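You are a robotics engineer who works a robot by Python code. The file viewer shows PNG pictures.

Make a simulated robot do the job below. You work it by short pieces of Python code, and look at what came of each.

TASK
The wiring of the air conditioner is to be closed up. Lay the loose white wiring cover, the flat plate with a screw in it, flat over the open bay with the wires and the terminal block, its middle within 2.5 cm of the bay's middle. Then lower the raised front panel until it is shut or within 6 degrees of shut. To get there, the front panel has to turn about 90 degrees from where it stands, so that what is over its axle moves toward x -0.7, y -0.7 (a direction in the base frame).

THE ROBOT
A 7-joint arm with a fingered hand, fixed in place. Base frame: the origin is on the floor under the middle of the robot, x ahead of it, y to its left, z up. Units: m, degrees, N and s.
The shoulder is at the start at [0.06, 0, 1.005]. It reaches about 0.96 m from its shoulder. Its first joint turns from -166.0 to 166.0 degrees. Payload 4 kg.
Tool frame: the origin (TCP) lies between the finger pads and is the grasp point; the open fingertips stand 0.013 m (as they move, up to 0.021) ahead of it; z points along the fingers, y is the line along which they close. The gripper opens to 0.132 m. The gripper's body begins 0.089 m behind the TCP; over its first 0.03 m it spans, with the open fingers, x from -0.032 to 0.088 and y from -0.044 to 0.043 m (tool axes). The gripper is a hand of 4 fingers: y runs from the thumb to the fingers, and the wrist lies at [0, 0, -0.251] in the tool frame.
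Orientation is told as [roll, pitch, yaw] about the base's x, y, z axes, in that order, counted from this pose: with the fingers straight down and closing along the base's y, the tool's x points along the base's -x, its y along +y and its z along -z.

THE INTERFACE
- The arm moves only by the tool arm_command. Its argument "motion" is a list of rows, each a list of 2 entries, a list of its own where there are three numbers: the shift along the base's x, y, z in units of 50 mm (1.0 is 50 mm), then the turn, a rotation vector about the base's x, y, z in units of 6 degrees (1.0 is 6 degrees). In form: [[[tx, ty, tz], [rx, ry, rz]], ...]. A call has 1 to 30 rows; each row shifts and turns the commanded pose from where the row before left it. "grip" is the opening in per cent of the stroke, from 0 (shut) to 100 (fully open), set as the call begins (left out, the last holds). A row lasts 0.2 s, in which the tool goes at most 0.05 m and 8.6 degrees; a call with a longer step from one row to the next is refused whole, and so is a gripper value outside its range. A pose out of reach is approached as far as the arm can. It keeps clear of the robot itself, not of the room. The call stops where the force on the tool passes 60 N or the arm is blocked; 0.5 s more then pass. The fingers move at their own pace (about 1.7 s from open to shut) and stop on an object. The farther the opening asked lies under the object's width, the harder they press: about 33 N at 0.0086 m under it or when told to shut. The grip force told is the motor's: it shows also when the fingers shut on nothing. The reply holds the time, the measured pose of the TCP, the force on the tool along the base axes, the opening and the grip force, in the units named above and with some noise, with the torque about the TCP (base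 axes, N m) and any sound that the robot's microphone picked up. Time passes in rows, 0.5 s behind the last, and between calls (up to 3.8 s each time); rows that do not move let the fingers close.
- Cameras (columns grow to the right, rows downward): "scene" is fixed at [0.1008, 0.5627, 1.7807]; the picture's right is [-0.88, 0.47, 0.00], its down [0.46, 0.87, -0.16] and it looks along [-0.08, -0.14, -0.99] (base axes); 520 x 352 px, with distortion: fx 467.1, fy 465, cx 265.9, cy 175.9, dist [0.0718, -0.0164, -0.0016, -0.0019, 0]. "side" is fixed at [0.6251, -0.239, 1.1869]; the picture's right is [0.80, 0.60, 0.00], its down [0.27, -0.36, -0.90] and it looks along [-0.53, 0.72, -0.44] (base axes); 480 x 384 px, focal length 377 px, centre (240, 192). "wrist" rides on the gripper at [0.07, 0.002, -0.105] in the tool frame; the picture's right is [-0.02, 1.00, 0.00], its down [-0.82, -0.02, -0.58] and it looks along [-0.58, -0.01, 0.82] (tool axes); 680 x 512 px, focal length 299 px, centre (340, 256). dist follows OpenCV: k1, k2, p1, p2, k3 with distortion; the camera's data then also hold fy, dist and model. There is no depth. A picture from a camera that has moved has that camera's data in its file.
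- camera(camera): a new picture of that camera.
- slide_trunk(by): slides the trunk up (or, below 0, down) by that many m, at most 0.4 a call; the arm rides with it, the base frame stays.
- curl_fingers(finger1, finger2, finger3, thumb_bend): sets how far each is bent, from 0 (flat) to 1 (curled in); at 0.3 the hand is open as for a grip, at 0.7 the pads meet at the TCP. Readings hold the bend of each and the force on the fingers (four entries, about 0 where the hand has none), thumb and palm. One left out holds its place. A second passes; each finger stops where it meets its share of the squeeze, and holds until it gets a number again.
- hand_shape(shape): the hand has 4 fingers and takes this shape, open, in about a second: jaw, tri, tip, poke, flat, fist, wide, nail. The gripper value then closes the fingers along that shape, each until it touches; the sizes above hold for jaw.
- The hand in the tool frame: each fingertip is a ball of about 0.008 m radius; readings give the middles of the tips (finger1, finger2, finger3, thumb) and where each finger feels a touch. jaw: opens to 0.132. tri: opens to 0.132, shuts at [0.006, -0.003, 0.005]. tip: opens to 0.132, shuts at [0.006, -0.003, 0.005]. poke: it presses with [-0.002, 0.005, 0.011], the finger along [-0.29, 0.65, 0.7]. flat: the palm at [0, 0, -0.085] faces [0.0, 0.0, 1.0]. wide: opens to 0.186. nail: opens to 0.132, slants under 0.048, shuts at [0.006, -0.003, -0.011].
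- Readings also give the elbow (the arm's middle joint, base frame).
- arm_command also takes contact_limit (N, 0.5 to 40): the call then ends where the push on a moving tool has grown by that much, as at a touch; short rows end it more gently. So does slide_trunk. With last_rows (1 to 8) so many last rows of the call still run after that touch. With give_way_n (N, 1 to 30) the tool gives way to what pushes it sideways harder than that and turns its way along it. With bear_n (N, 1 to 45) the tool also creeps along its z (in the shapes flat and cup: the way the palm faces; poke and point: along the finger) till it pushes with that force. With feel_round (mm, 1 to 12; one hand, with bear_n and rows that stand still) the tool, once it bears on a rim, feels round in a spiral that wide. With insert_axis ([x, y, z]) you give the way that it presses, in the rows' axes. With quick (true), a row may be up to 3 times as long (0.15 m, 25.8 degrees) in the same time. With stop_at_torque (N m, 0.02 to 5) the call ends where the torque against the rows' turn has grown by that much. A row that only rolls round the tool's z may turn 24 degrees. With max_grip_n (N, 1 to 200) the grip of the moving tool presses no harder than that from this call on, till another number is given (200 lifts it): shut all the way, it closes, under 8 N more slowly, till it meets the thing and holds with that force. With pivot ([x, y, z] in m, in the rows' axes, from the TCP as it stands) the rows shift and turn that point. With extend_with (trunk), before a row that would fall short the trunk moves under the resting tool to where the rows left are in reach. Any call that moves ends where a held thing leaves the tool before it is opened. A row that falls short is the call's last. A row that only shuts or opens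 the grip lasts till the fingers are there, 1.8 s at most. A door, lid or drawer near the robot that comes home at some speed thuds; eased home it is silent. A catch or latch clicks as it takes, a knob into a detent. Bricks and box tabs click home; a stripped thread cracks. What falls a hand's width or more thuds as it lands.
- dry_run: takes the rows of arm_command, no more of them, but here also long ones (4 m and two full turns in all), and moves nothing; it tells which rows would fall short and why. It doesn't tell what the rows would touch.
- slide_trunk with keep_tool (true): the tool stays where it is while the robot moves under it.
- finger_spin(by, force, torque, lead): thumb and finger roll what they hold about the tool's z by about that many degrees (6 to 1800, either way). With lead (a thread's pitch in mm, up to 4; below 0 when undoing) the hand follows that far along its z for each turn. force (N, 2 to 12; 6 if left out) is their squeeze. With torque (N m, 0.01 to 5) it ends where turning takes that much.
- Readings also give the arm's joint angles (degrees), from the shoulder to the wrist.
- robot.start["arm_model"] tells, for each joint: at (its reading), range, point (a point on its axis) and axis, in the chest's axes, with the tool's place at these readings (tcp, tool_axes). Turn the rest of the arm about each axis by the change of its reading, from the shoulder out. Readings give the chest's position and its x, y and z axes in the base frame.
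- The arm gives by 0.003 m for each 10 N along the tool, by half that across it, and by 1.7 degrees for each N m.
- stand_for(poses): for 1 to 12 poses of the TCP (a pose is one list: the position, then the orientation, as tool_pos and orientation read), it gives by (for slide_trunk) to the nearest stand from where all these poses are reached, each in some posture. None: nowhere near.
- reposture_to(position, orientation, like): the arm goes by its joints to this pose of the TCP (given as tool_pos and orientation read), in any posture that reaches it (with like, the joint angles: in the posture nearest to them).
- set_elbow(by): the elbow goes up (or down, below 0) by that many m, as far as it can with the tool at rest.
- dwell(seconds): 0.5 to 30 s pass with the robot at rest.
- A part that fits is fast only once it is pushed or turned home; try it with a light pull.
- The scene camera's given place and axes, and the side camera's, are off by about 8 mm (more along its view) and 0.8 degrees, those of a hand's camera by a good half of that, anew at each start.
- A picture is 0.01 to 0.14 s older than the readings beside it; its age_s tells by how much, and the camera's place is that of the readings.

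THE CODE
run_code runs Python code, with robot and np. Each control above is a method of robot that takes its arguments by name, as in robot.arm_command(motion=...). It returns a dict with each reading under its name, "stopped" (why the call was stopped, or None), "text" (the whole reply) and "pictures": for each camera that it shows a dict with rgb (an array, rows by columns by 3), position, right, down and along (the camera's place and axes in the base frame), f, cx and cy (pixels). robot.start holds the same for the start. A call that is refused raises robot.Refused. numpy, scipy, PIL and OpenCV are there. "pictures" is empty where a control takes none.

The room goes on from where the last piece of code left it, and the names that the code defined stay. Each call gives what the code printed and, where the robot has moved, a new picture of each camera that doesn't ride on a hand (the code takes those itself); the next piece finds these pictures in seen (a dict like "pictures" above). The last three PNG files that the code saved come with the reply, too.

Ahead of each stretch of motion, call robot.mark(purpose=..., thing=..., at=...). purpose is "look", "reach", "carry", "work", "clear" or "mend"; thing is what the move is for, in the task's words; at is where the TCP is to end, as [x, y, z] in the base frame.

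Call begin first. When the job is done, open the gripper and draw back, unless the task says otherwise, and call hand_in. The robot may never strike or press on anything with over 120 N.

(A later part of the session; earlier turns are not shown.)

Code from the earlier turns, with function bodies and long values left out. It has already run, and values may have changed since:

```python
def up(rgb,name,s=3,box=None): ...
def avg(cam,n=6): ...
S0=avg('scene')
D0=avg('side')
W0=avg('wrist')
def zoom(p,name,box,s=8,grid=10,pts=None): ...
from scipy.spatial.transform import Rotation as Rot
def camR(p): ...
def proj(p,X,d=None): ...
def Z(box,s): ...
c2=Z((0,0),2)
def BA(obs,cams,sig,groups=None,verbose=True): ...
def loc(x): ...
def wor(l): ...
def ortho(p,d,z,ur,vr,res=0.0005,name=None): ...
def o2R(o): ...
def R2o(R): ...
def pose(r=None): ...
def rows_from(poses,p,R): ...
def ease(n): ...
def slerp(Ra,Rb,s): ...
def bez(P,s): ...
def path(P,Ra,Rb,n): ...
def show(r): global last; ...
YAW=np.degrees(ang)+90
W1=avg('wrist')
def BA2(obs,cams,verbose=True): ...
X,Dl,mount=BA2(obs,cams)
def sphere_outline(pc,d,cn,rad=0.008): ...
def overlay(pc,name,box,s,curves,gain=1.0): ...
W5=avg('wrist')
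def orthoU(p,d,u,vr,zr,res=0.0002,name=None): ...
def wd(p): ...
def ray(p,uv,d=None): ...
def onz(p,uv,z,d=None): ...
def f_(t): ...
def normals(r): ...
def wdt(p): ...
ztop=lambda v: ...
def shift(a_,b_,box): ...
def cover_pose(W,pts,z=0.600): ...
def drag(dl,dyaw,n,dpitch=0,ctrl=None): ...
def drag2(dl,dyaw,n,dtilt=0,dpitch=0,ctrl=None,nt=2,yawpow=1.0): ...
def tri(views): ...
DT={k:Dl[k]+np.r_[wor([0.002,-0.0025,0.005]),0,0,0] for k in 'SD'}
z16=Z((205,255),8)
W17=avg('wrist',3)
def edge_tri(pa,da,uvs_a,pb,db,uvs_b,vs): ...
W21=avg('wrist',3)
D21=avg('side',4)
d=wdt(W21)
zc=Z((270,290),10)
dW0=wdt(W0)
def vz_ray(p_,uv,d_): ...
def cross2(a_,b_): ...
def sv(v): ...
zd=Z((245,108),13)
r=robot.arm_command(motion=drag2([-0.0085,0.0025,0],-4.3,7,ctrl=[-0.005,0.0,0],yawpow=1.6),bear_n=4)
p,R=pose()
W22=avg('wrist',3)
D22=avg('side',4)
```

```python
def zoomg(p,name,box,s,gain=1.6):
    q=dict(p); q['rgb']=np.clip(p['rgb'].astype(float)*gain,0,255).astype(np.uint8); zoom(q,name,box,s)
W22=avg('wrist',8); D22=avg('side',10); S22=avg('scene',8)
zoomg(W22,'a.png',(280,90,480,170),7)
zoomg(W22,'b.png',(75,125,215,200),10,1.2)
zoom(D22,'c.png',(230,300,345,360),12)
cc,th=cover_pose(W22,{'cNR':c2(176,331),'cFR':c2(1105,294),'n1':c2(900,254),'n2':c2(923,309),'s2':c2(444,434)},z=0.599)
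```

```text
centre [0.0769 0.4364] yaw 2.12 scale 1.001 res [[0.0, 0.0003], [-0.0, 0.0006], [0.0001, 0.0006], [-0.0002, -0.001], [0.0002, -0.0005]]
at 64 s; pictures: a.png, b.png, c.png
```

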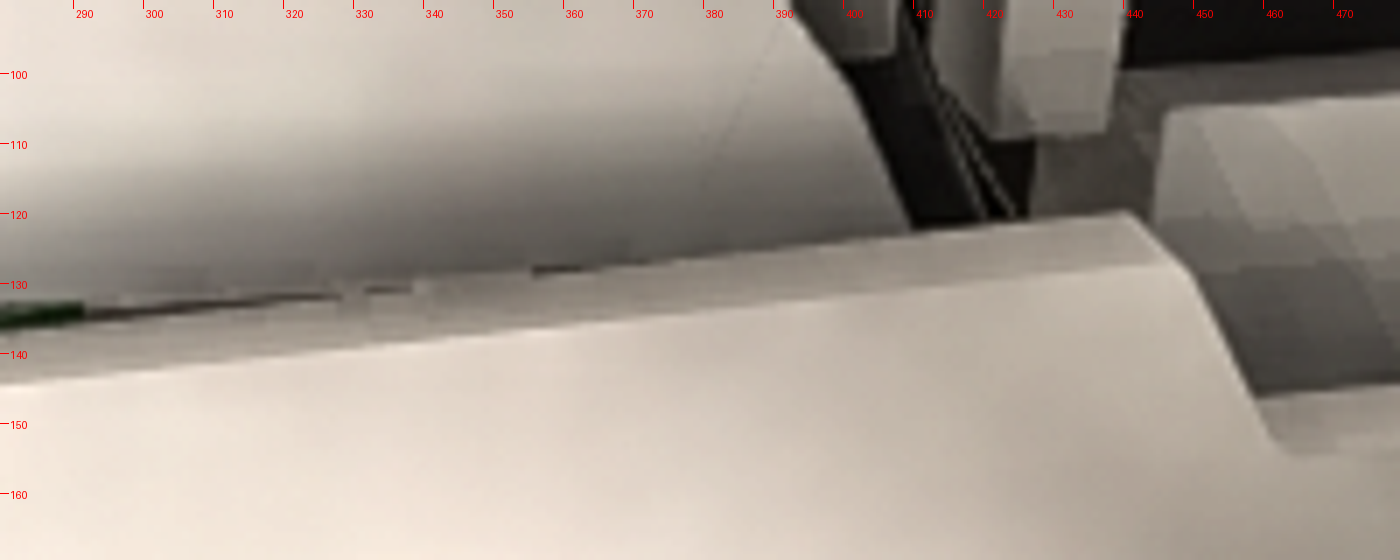

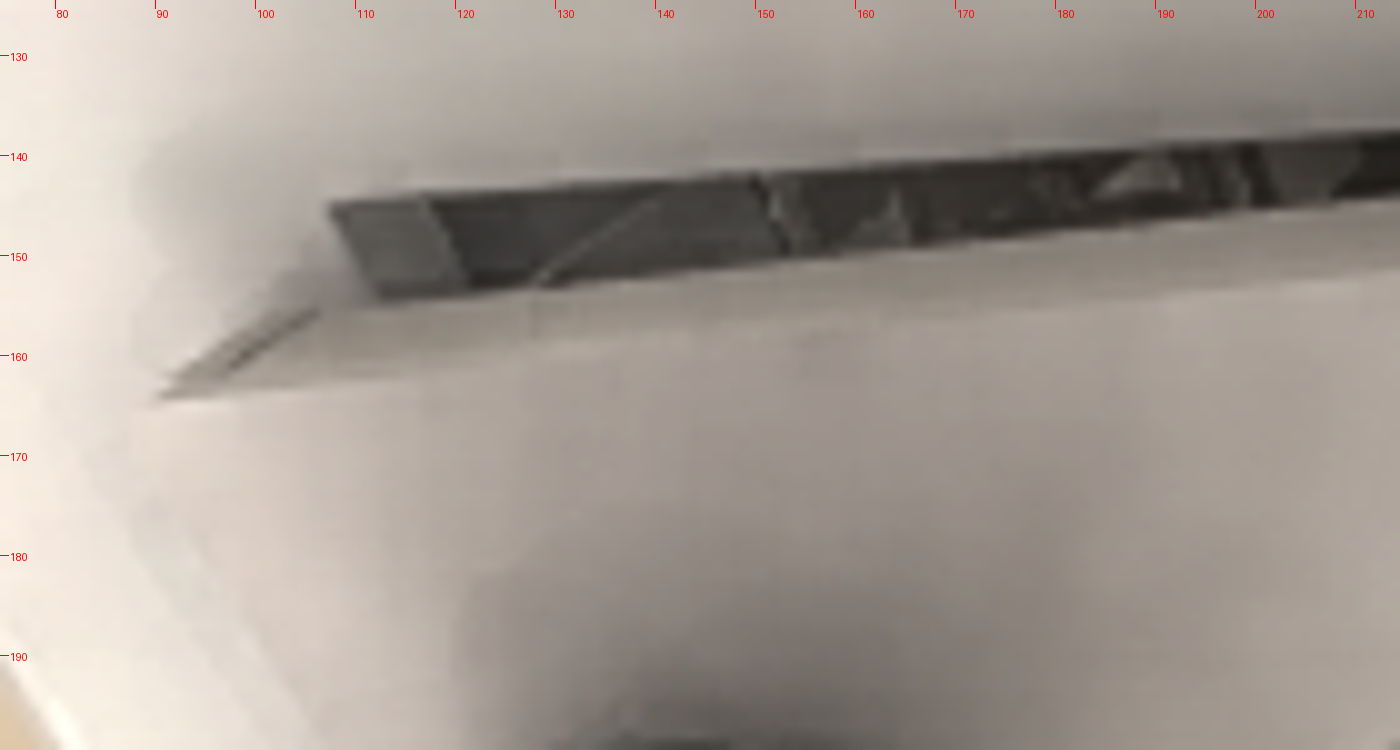

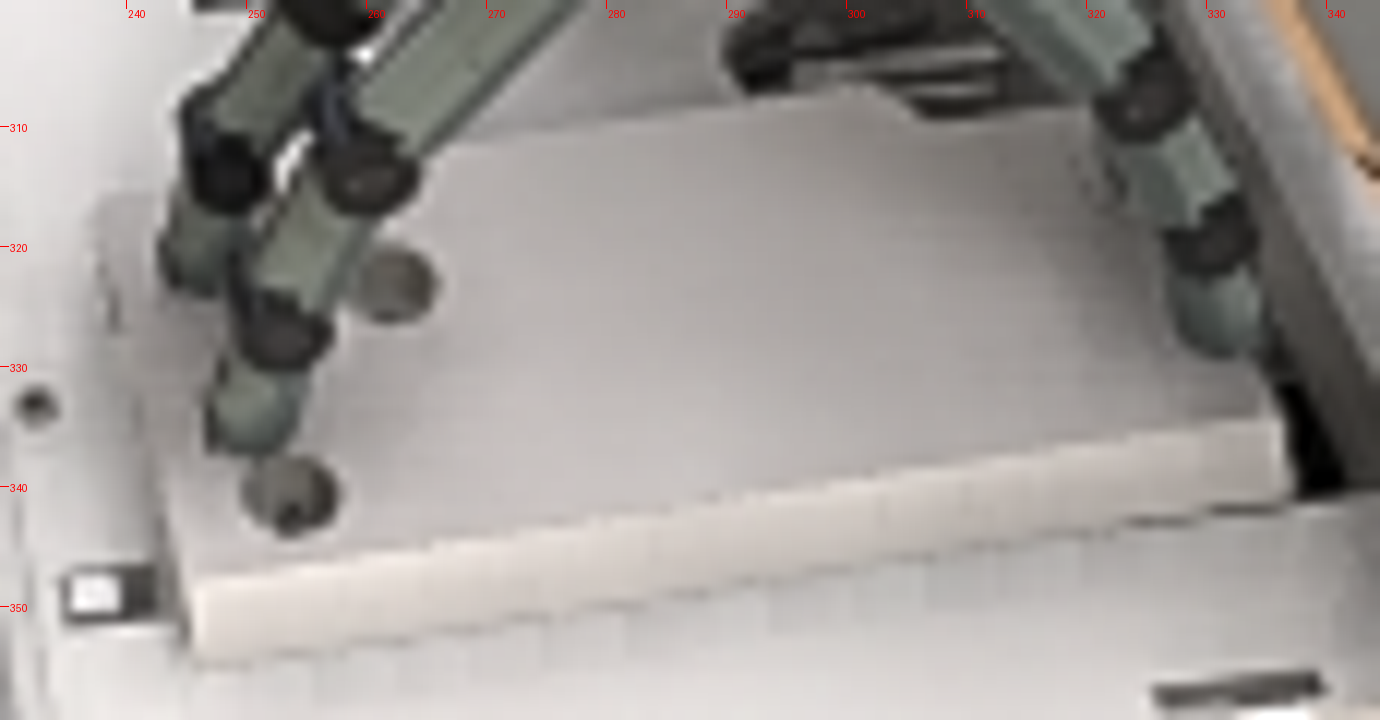

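```python
robot.mark(purpose='mend',thing='white wiring cover',at=wor([0.0738,0.430,0.603]).round(4).tolist())
p,R=pose()
Rc=o2R([0,0,YAW+2.1])
a1=p+np.array([0,0,0.008]); top=wor([0.0738,0.431,0.626]); tgt=wor([0.0738,0.430,0.6055])
n=13; t=np.arange(1,n+1)/n; ee=0.5*t+0.5*(0.5-0.5*np.cos(np.pi*t))
ps=[(a1,R)]
r=robot.arm_command(motion=rows_from(ps,p,R)) if False else None
ps=[(a1,R),(a1+np.array([0,0,0.010]),R)]
a2=ps[-1][0]
ps+=[(bez([a2,a2+np.array([0,0,0.012]),top+np.array([0,0,0.008]),top],s_),slerp(R,Rc,s_)) for s_ in ee]
rows=rows_from(ps,p,R); print(max(np.linalg.norm(x[1]) for x in rows)*6)
print(robot.dry_run(motion=rows)['text'])
r=robot.arm_command(motion=rows[:2]); show(r)
r=robot.arm_command(motion=rows[2:],grip=59); show(r)
W23=avg('wrist',4); up(W23['rgb'],'wrist.png',2)
D23=avg('side',4); zoom(D23,'b.png',(205,255,365,384),8)
ortho(W23,wdt(W23),0.588,(-0.02,0.17),(0.30,0.58),0.00025,'a.png')
```

```text
9.28375762198182
every row is in reach
fingertips at the last pose, as now bent (base frame): [[0.284, 0.297, 0.624], [0.309, 0.322, 0.624], [0.427, 0.211, 0.623], [0.404, 0.183, 0.624]]
stopped None t 64.4 loc [0.0755 0.4454 0.6257] pos [0.3675, 0.2628, 0.6257] ori [0.6, -3.8, -47.3]
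 F [0.9, 0.8, -0.2] Floc [ 0.1  1.2 -0.2] T [0.0, 0.03, 0.02] w 0.1486 gf 0.0 ff [0.1, 0.0, 0.1, 0.1, 0.0, 0.1]
 tips [[0.0176, 0.0823, -0.0003], [-0.0181, 0.0833, 0.0003], [-0.0175, -0.0825, -0.0002], [0.0181, -0.0822, -0.0006]] q [-48.2, 53.0, -6.2, 119.1, 8.4, 7.6, -6.4] elbow [0.2735, 0.2317, 1.1957]
Traceback (most recent call last):
  File "code47", line 15, in <module>
    r=robot.arm_command(motion=rows[2:],grip=59); show(r)
Refused: row 6 steps farther than a row can; nothing moved
at 64 s; pictures: scene, side
```

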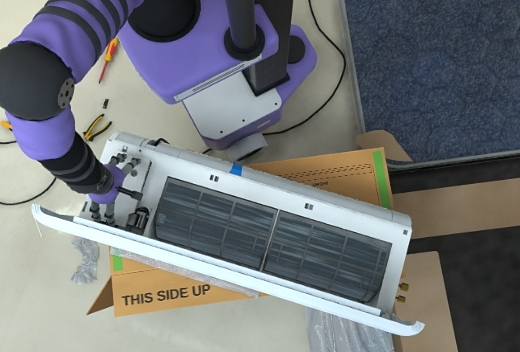

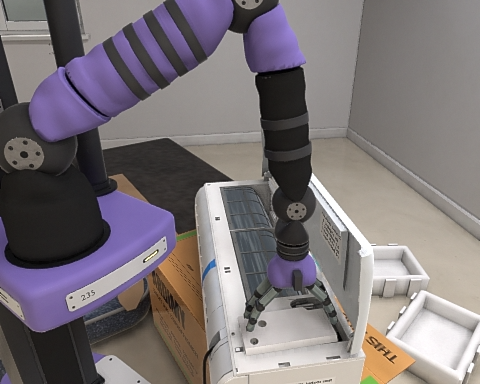

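```python
W23=avg('wrist',6); up(W23['rgb'],'wrist.png',2)
D23=avg('side',6); zoom(D23,'b.png',(230,300,345,360),12)
ortho(W23,wdt(W23),0.5885,(-0.02,0.17),(0.30,0.58),0.00025,'a.png')
```

```text
at 64 s; pictures: wrist.png, b.png, a.png
```

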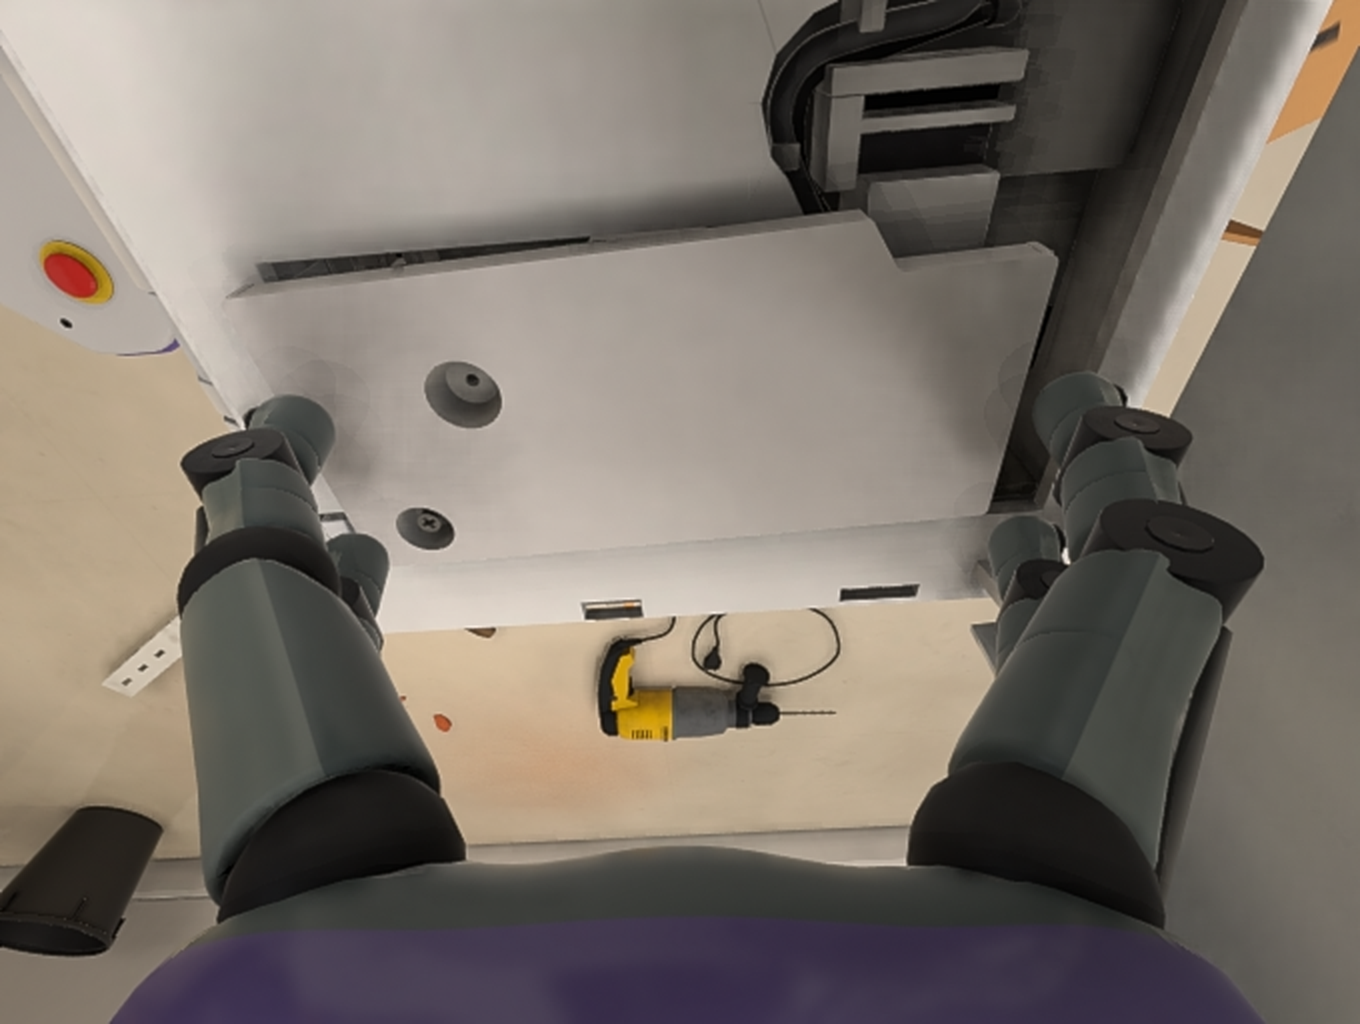

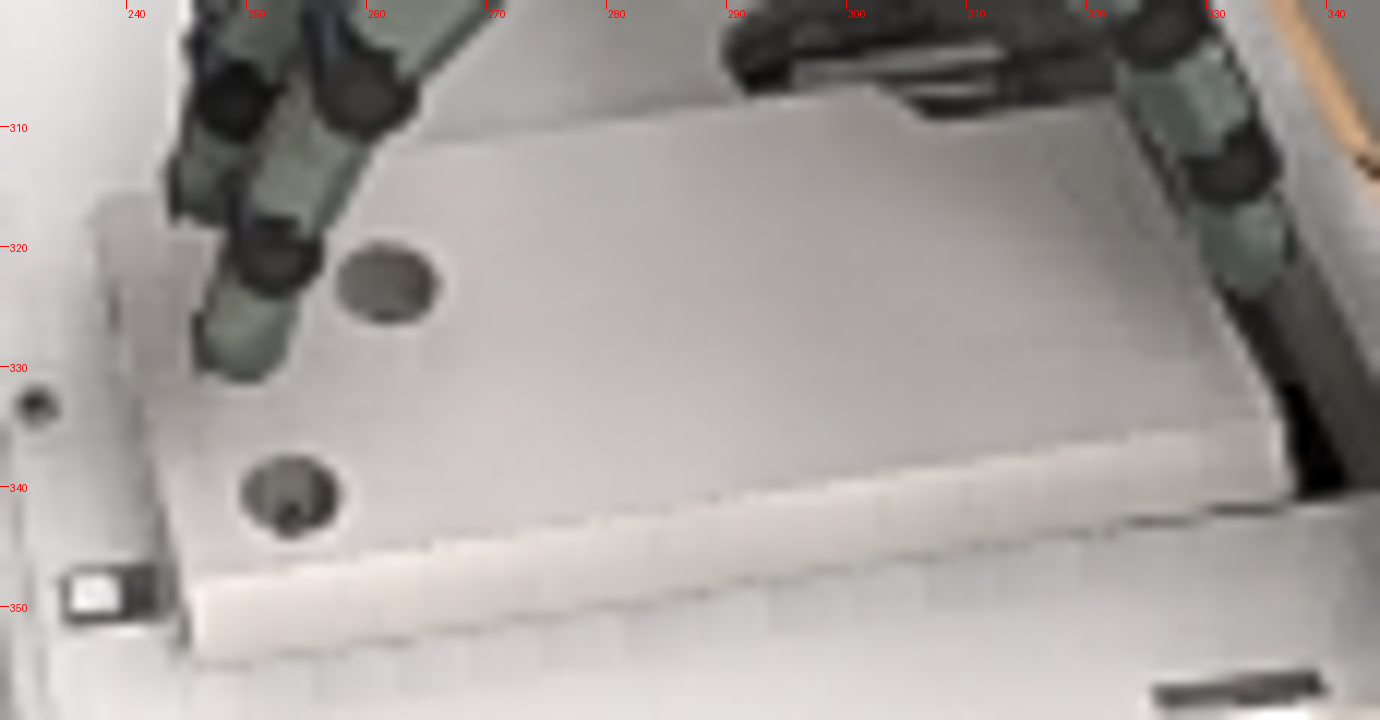

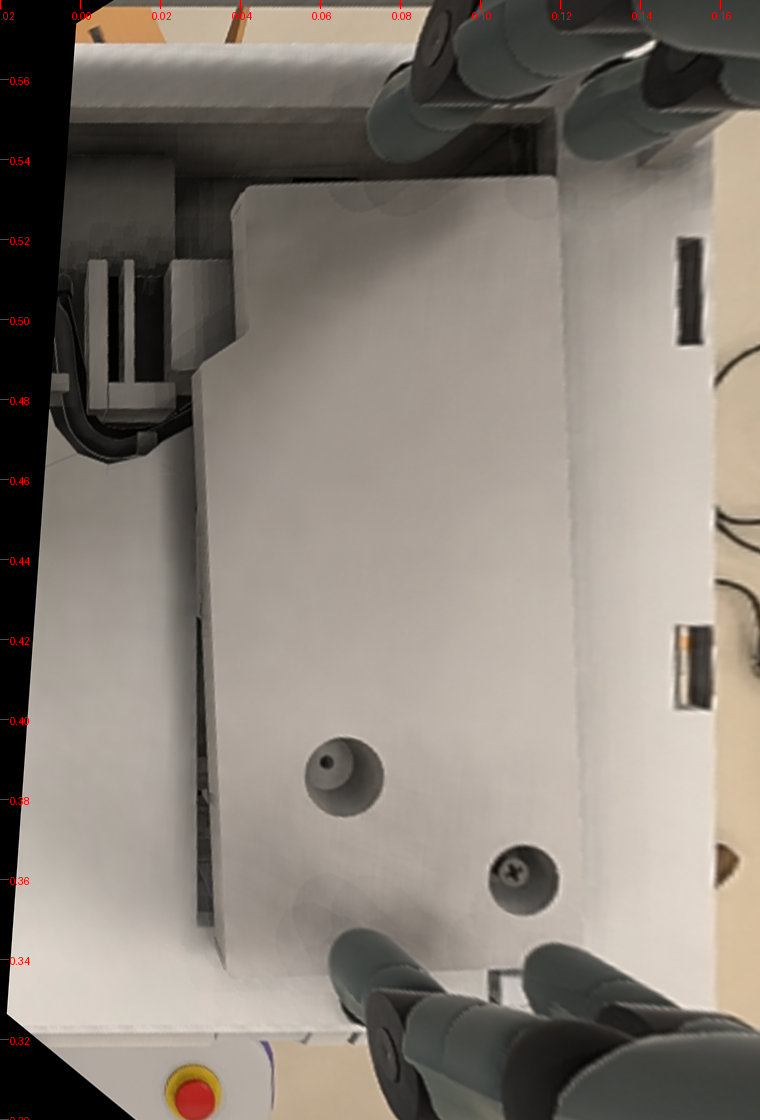

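```python
cc,th=cover_pose(W23,{'cNR':c2(224,299),'cFR':c2(1060,255),'n1':c2(874,221),'n2':c2(900,271),'s2':c2(463,395),'s1':c2(425,528)},z=0.5995)
p,R=pose()
uc=cc[0]-0.0027
top=wor([uc,0.431,0.622]); tgt=wor([uc,0.430,0.6035])
n=15; t=np.arange(1,n+1)/n; ee=0.45*t+0.55*(0.5-0.5*np.cos(np.pi*t))
ps=[(bez([p,p+np.array([0,0,0.006]),top+np.array([0,0,0.008]),top],s_),slerp(R,Rc,s_)) for s_ in ee]
ps+=path([top,tgt],Rc,Rc,4)
rows=rows_from(ps,p,R); print(max(np.linalg.norm(x[1]) for x in rows)*6)
r=robot.arm_command(motion=rows,grip=59); show(r)
p,R=pose(); print([loc(p+R@np.array(t)).round(4).tolist() for t in r['fingertips']])
W24=avg('wrist',4); up(W24['rgb'],'wrist.png',2)
D24=avg('side',4); zoom(D24,'b.png',(205,255,365,384),8)
```

```text
centre [0.0763 0.4371] yaw 1.93 scale 0.9941 res [[0.0002, 0.0014], [-0.0002, -0.0005], [0.0003, 0.0002], [-0.0002, -0.0007], [0.0002, -0.0001], [-0.0002, -0.0002]]
8.2791006347433
stopped None t 68.6 loc [0.0737 0.4287 0.6031] pos [0.3544, 0.2522, 0.6031] ori [0.3, -0.3, 47.1]
 F [-0.9, 0.7, 0.0] Floc [-1.1 -0.1  0. ] T [-0.02, 0.03, 0.04] w 0.1084 gf 0.0 ff [0.0, 0.0, 0.0, 0.0, 0.1, 0.1]
 tips [[0.0182, 0.0621, 0.0054], [-0.0173, 0.0612, 0.0051], [-0.0175, -0.0625, 0.0046], [0.0173, -0.0629, 0.0051]] q [-36.9, 55.8, 4.1, 120.4, -39.8, 4.7, -58.1] elbow [0.3203, 0.1982, 1.1809]
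[[0.0122, 0.4085, 0.5979], [0.0119, 0.444, 0.5984], [0.1355, 0.4483, 0.5983], [0.1371, 0.4135, 0.5976]]
at 70 s; pictures: scene, side, wrist.png, b.png
```

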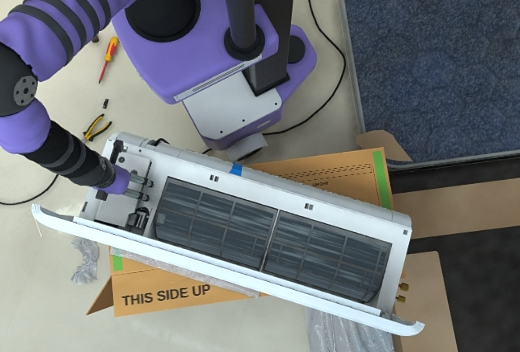

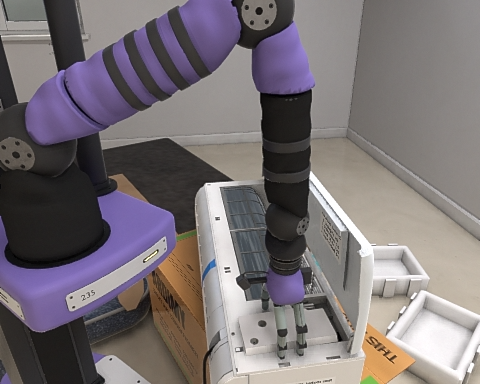

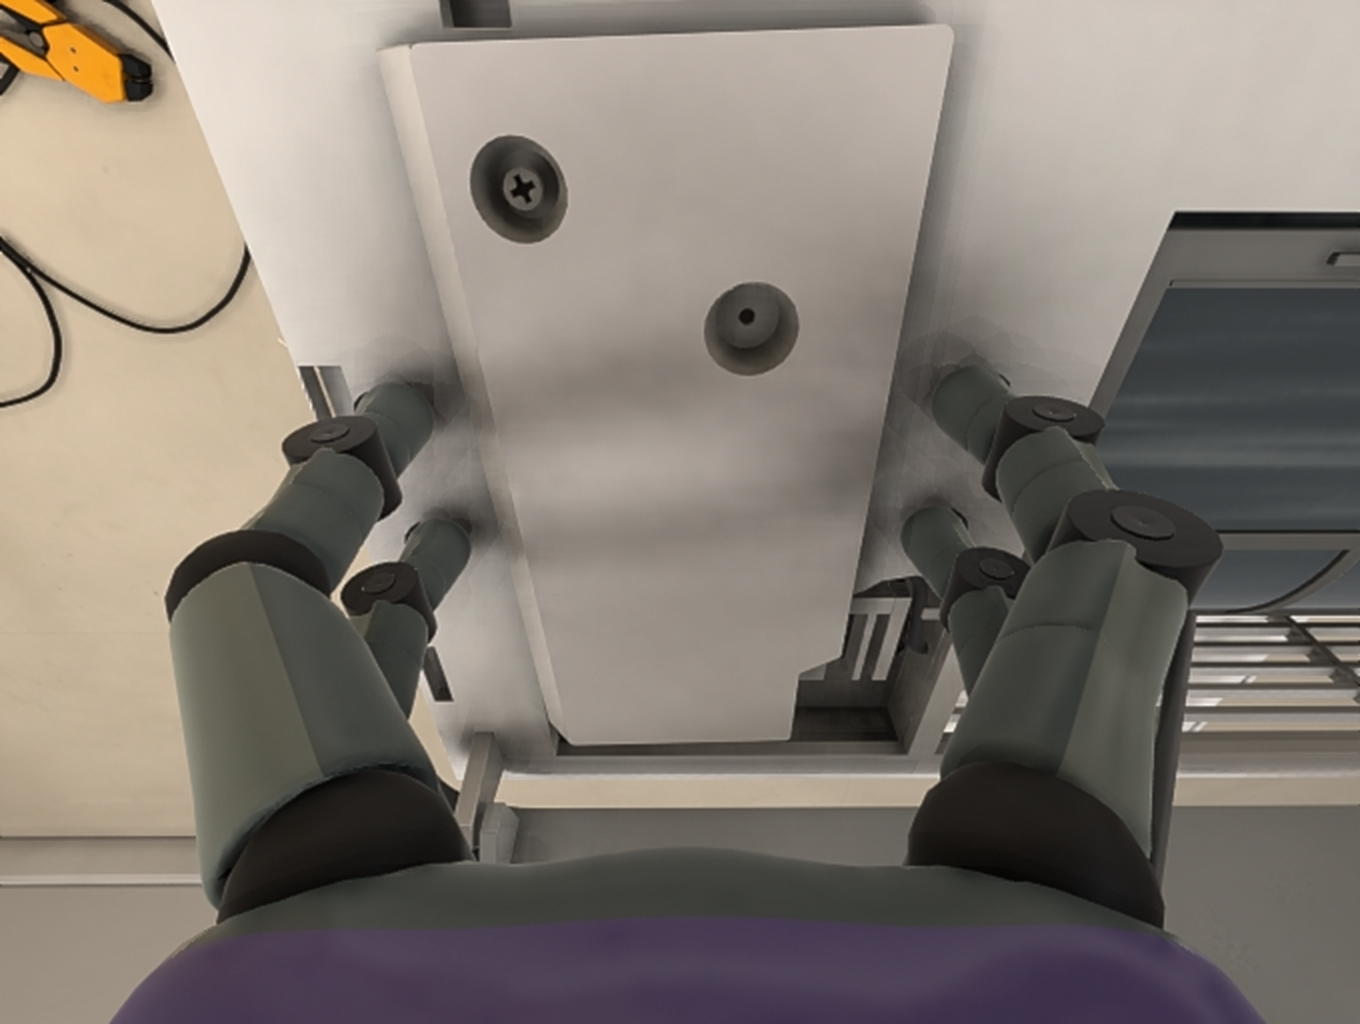

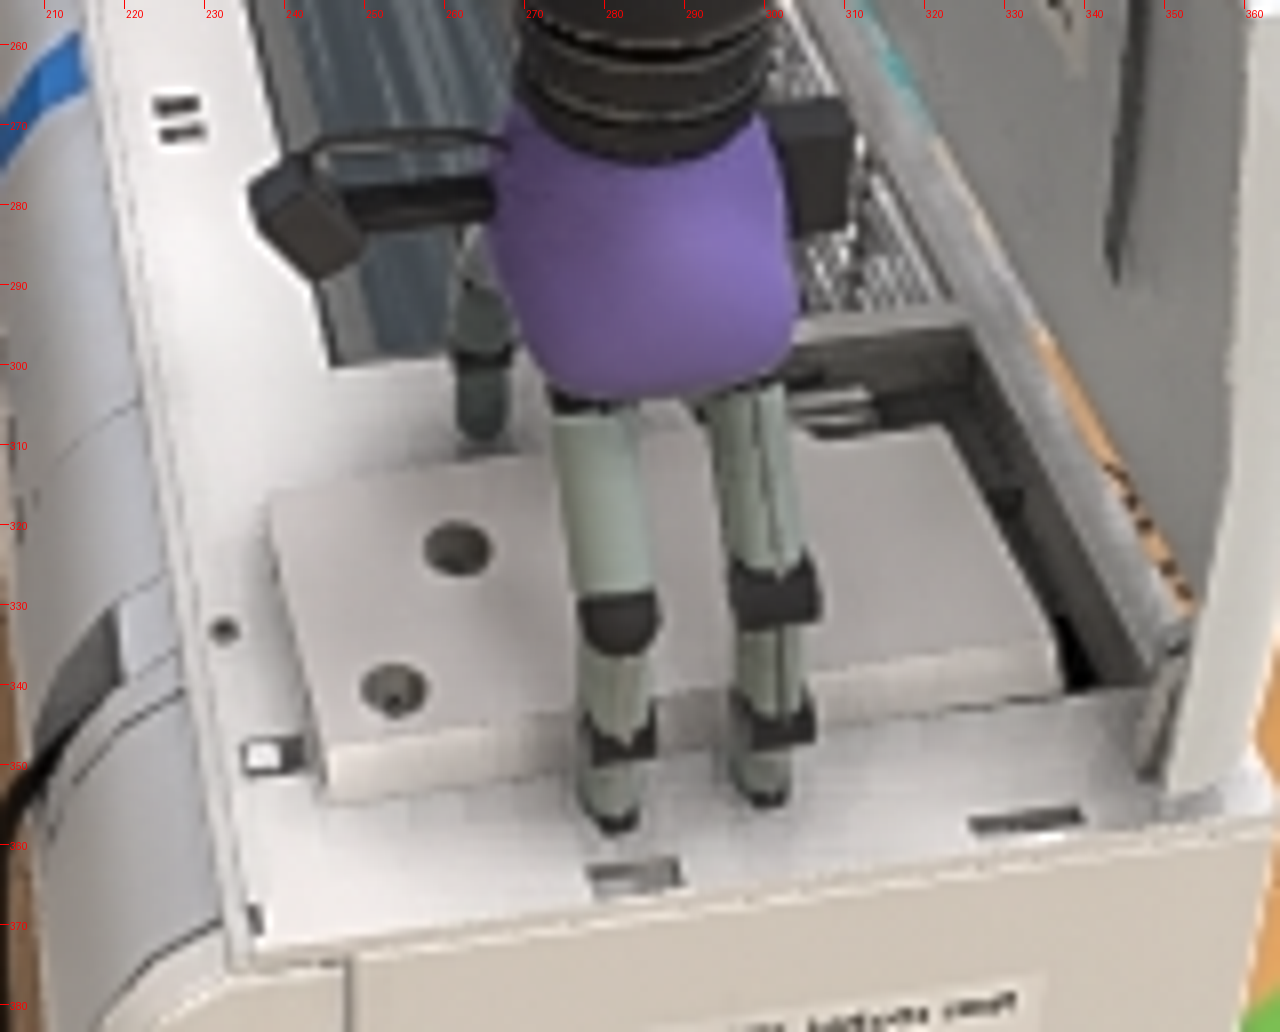

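```python
p,R=pose()
ps=[(p+wor([-0.0012,0,-0.001]),R)]*6
r=robot.arm_command(motion=rows_from(ps,p,R),grip=44,max_grip_n=4); show(r); print(r['text']); normals(r)
W25=avg('wrist',4); up(W25['rgb'],'wrist.png',2)
D25=avg('side',4); zoom(D25,'b.png',(205,255,365,384),8)
```

```text
stopped None t 70.8 loc [0.0704 0.4293 0.6055] pos [0.3525, 0.2549, 0.6055] ori [0.4, -0.3, 47.0]
 F [-0.5, 0.9, 2.4] Floc [-1.   0.3  2.4] T [-0.03, -0.04, -0.03] w 0.0844 gf 3.4 ff [4.6, 3.6, 4.2, 0.0, 1.6, 0.1]
 tips [[0.018, 0.0478, 0.005], [-0.0179, 0.0477, 0.006], [-0.0174, -0.051, 0.0058], [0.0176, -0.0534, 0.0044]] q [-37.2, 55.7, 4.1, 120.3, -39.6, 4.8, -57.9] elbow [0.3166, 0.1988, 1.1806]
time_s: 70.8
tool_pos: [0.3525, 0.2549, 0.6055]
orientation: [0.4, -0.3, 47.0]
wrist_force: [-0.5, 0.9, 2.4]
mean force: [0.22, -0.19, 1.51]
torque: [-0.03, -0.04, -0.03]
width: 0.0844
gripper_force: 3.4
shape: wide
bend: [0.46, 0.46, 0.44, 0.44]
finger forces: [4.6, 3.6, 4.2, 0.0, 1.6, 0.1]
fingertips: [[0.018, 0.0478, 0.005], [-0.0179, 0.0477, 0.006], [-0.0174, -0.051, 0.0058], [0.0176, -0.0534, 0.0044]]
touch: [[0.0185, 0.0441, 0.0081], [-0.0184, 0.0416, 0.0063], [-0.0179, -0.0476, 0.009], [0.0173, -0.0475, 0.0098]]
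joint angles: [-37.2, 55.7, 4.1, 120.3, -39.6, 4.8, -57.9]
elbow: [0.3166, 0.1988, 1.1806]
joints allow a turn about the tool's z of: [340.0, -150.0]
trunk travel left (down, up): [-0.45, 0.14]
chest position: [-0.0001, -0.0011, 1.004]
chest axes: [[1.0, 0.0002, -0.0001], [-0.0002, 1.0, -0.0001], [0.0001, 0.0001, 1.0]]
[ 0.0005 -0.0037  0.0031] elev 40.0
[-0.0005 -0.0061  0.0003] elev 2.8
[-0.0005  0.0034  0.0032] elev 43.3
[-0.0003  0.0059  0.0054] elev 42.5
at 71 s; pictures: scene, side, wrist.png, b.png
```

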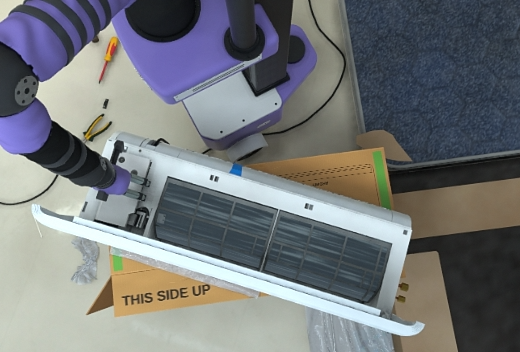

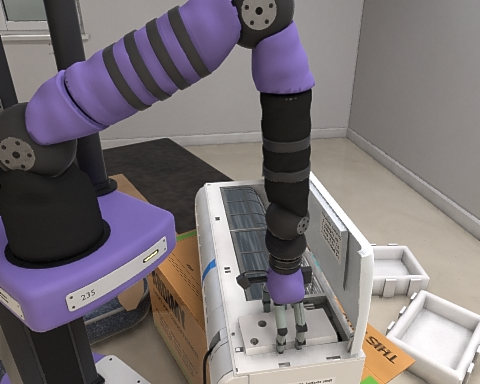

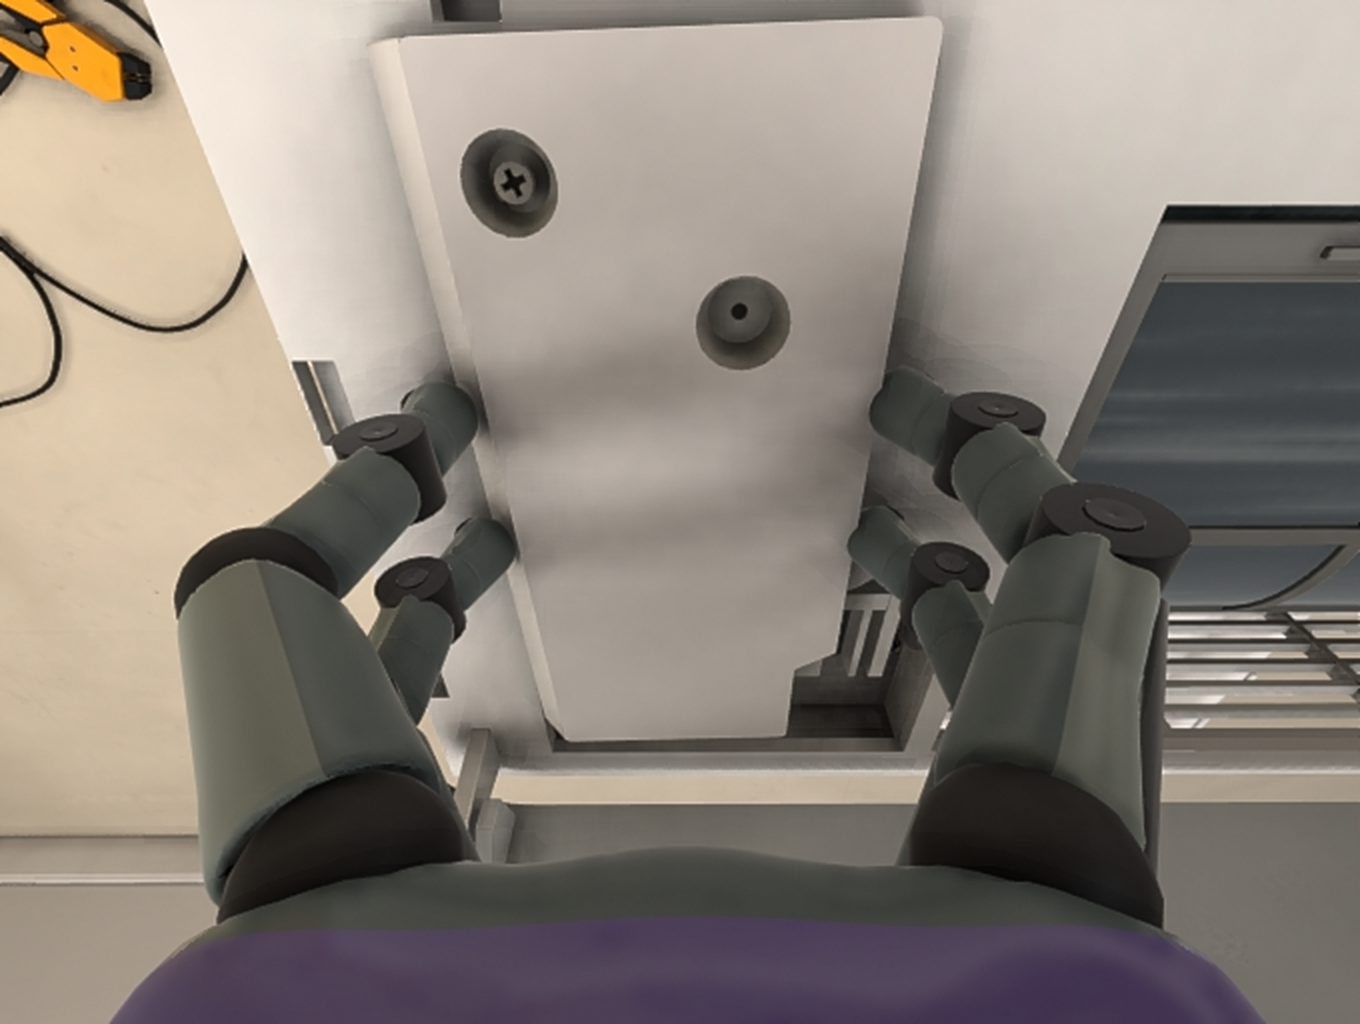

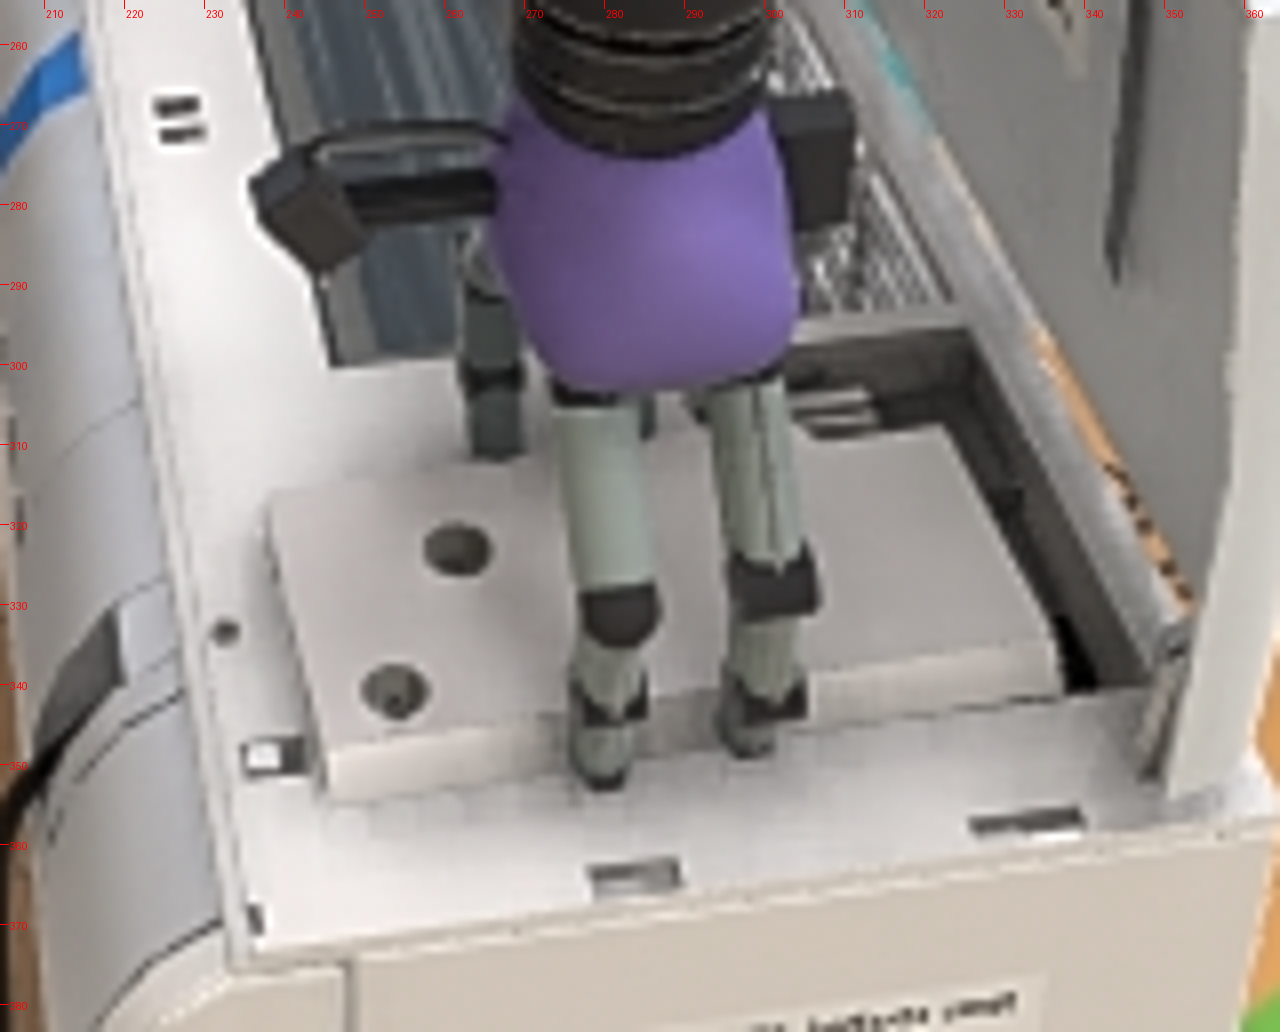

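```python
robot.mark(purpose='carry',thing='white wiring cover',at=wor([0.069,0.438,0.605]).round(4).tolist())
p,R=pose()
R1=Rot.from_rotvec([0,0,np.radians(-4.3)]).as_matrix()@R
ps=[(p+wor([-0.0028*min(1,1.6*s_),0.003*s_,0.001*min(1,3*s_)]),slerp(R,R1,s_**1.3)) for s_ in ease(6)]
r=robot.arm_command(motion=rows_from(ps,p,R)); show(r); print(r['text']); normals(r)
W26=avg('wrist',4); up(W26['rgb'],'wrist.png',2)
D26=avg('side',4); zoom(D26,'b.png',(205,255,365,384),8)
ortho(W26,wdt(W26),0.5885,(-0.04,0.17),(0.32,0.58),0.00025,'a.png')
```

```text
stopped None t 72.3 loc [0.0694 0.432  0.6034] pos [0.3537, 0.2576, 0.6034] ori [-0.2, 0.0, 43.7]
 F [-2.0, -1.5, 3.7] Floc [-0.4 -2.5  3.7] T [-0.05, -0.05, 0.33] w 0.0827 gf 3.9 ff [2.6, 5.1, 4.0, 0.0, 2.3, 0.0]
 tips [[0.0177, 0.0452, 0.0054], [-0.0179, 0.0477, 0.006], [-0.0174, -0.051, 0.0058], [0.0173, -0.0539, 0.0044]] q [-37.9, 55.8, 4.0, 119.6, -37.8, 5.8, -55.9] elbow [0.3139, 0.2028, 1.1827]
time_s: 72.3
tool_pos: [0.3537, 0.2576, 0.6034]
orientation: [-0.2, 0.0, 43.7]
wrist_force: [-2.0, -1.5, 3.7]
torque: [-0.05, -0.05, 0.33]
width: 0.0827
gripper_force: 3.9
shape: wide
bend: [0.47, 0.46, 0.44, 0.44]
finger forces: [2.6, 5.1, 4.0, 0.0, 2.3, 0.0]
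fingertips: [[0.0177, 0.0452, 0.0054], [-0.0179, 0.0477, 0.006], [-0.0174, -0.051, 0.0058], [0.0173, -0.0539, 0.0044]]
touch: [[0.0179, 0.0401, 0.007], [-0.0193, 0.0425, 0.0081], [-0.0177, -0.0476, 0.0094], [0.0195, -0.0497, 0.0094]]
joint angles: [-37.9, 55.8, 4.0, 119.6, -37.8, 5.8, -55.9]
elbow: [0.3139, 0.2028, 1.1827]
joints allow a turn about the tool's z of: [340.0, -150.0]
trunk travel left (down, up): [-0.45, 0.14]
chest position: [-0.0002, -0.0012, 1.004]
chest axes: [[1.0, 0.0001, 0.0001], [-0.0001, 1.0, 0.0001], [-0.0001, -0.0001, 1.0]]
[ 0.0002 -0.0051  0.0016] elev 17.4
[-0.0014 -0.0052  0.0021] elev 22.0
[-0.0003  0.0034  0.0036] elev 46.6
[0.0022 0.0042 0.005 ] elev 50.0
at 74 s; pictures: scene, side, wrist.png, b.png, a.png
```

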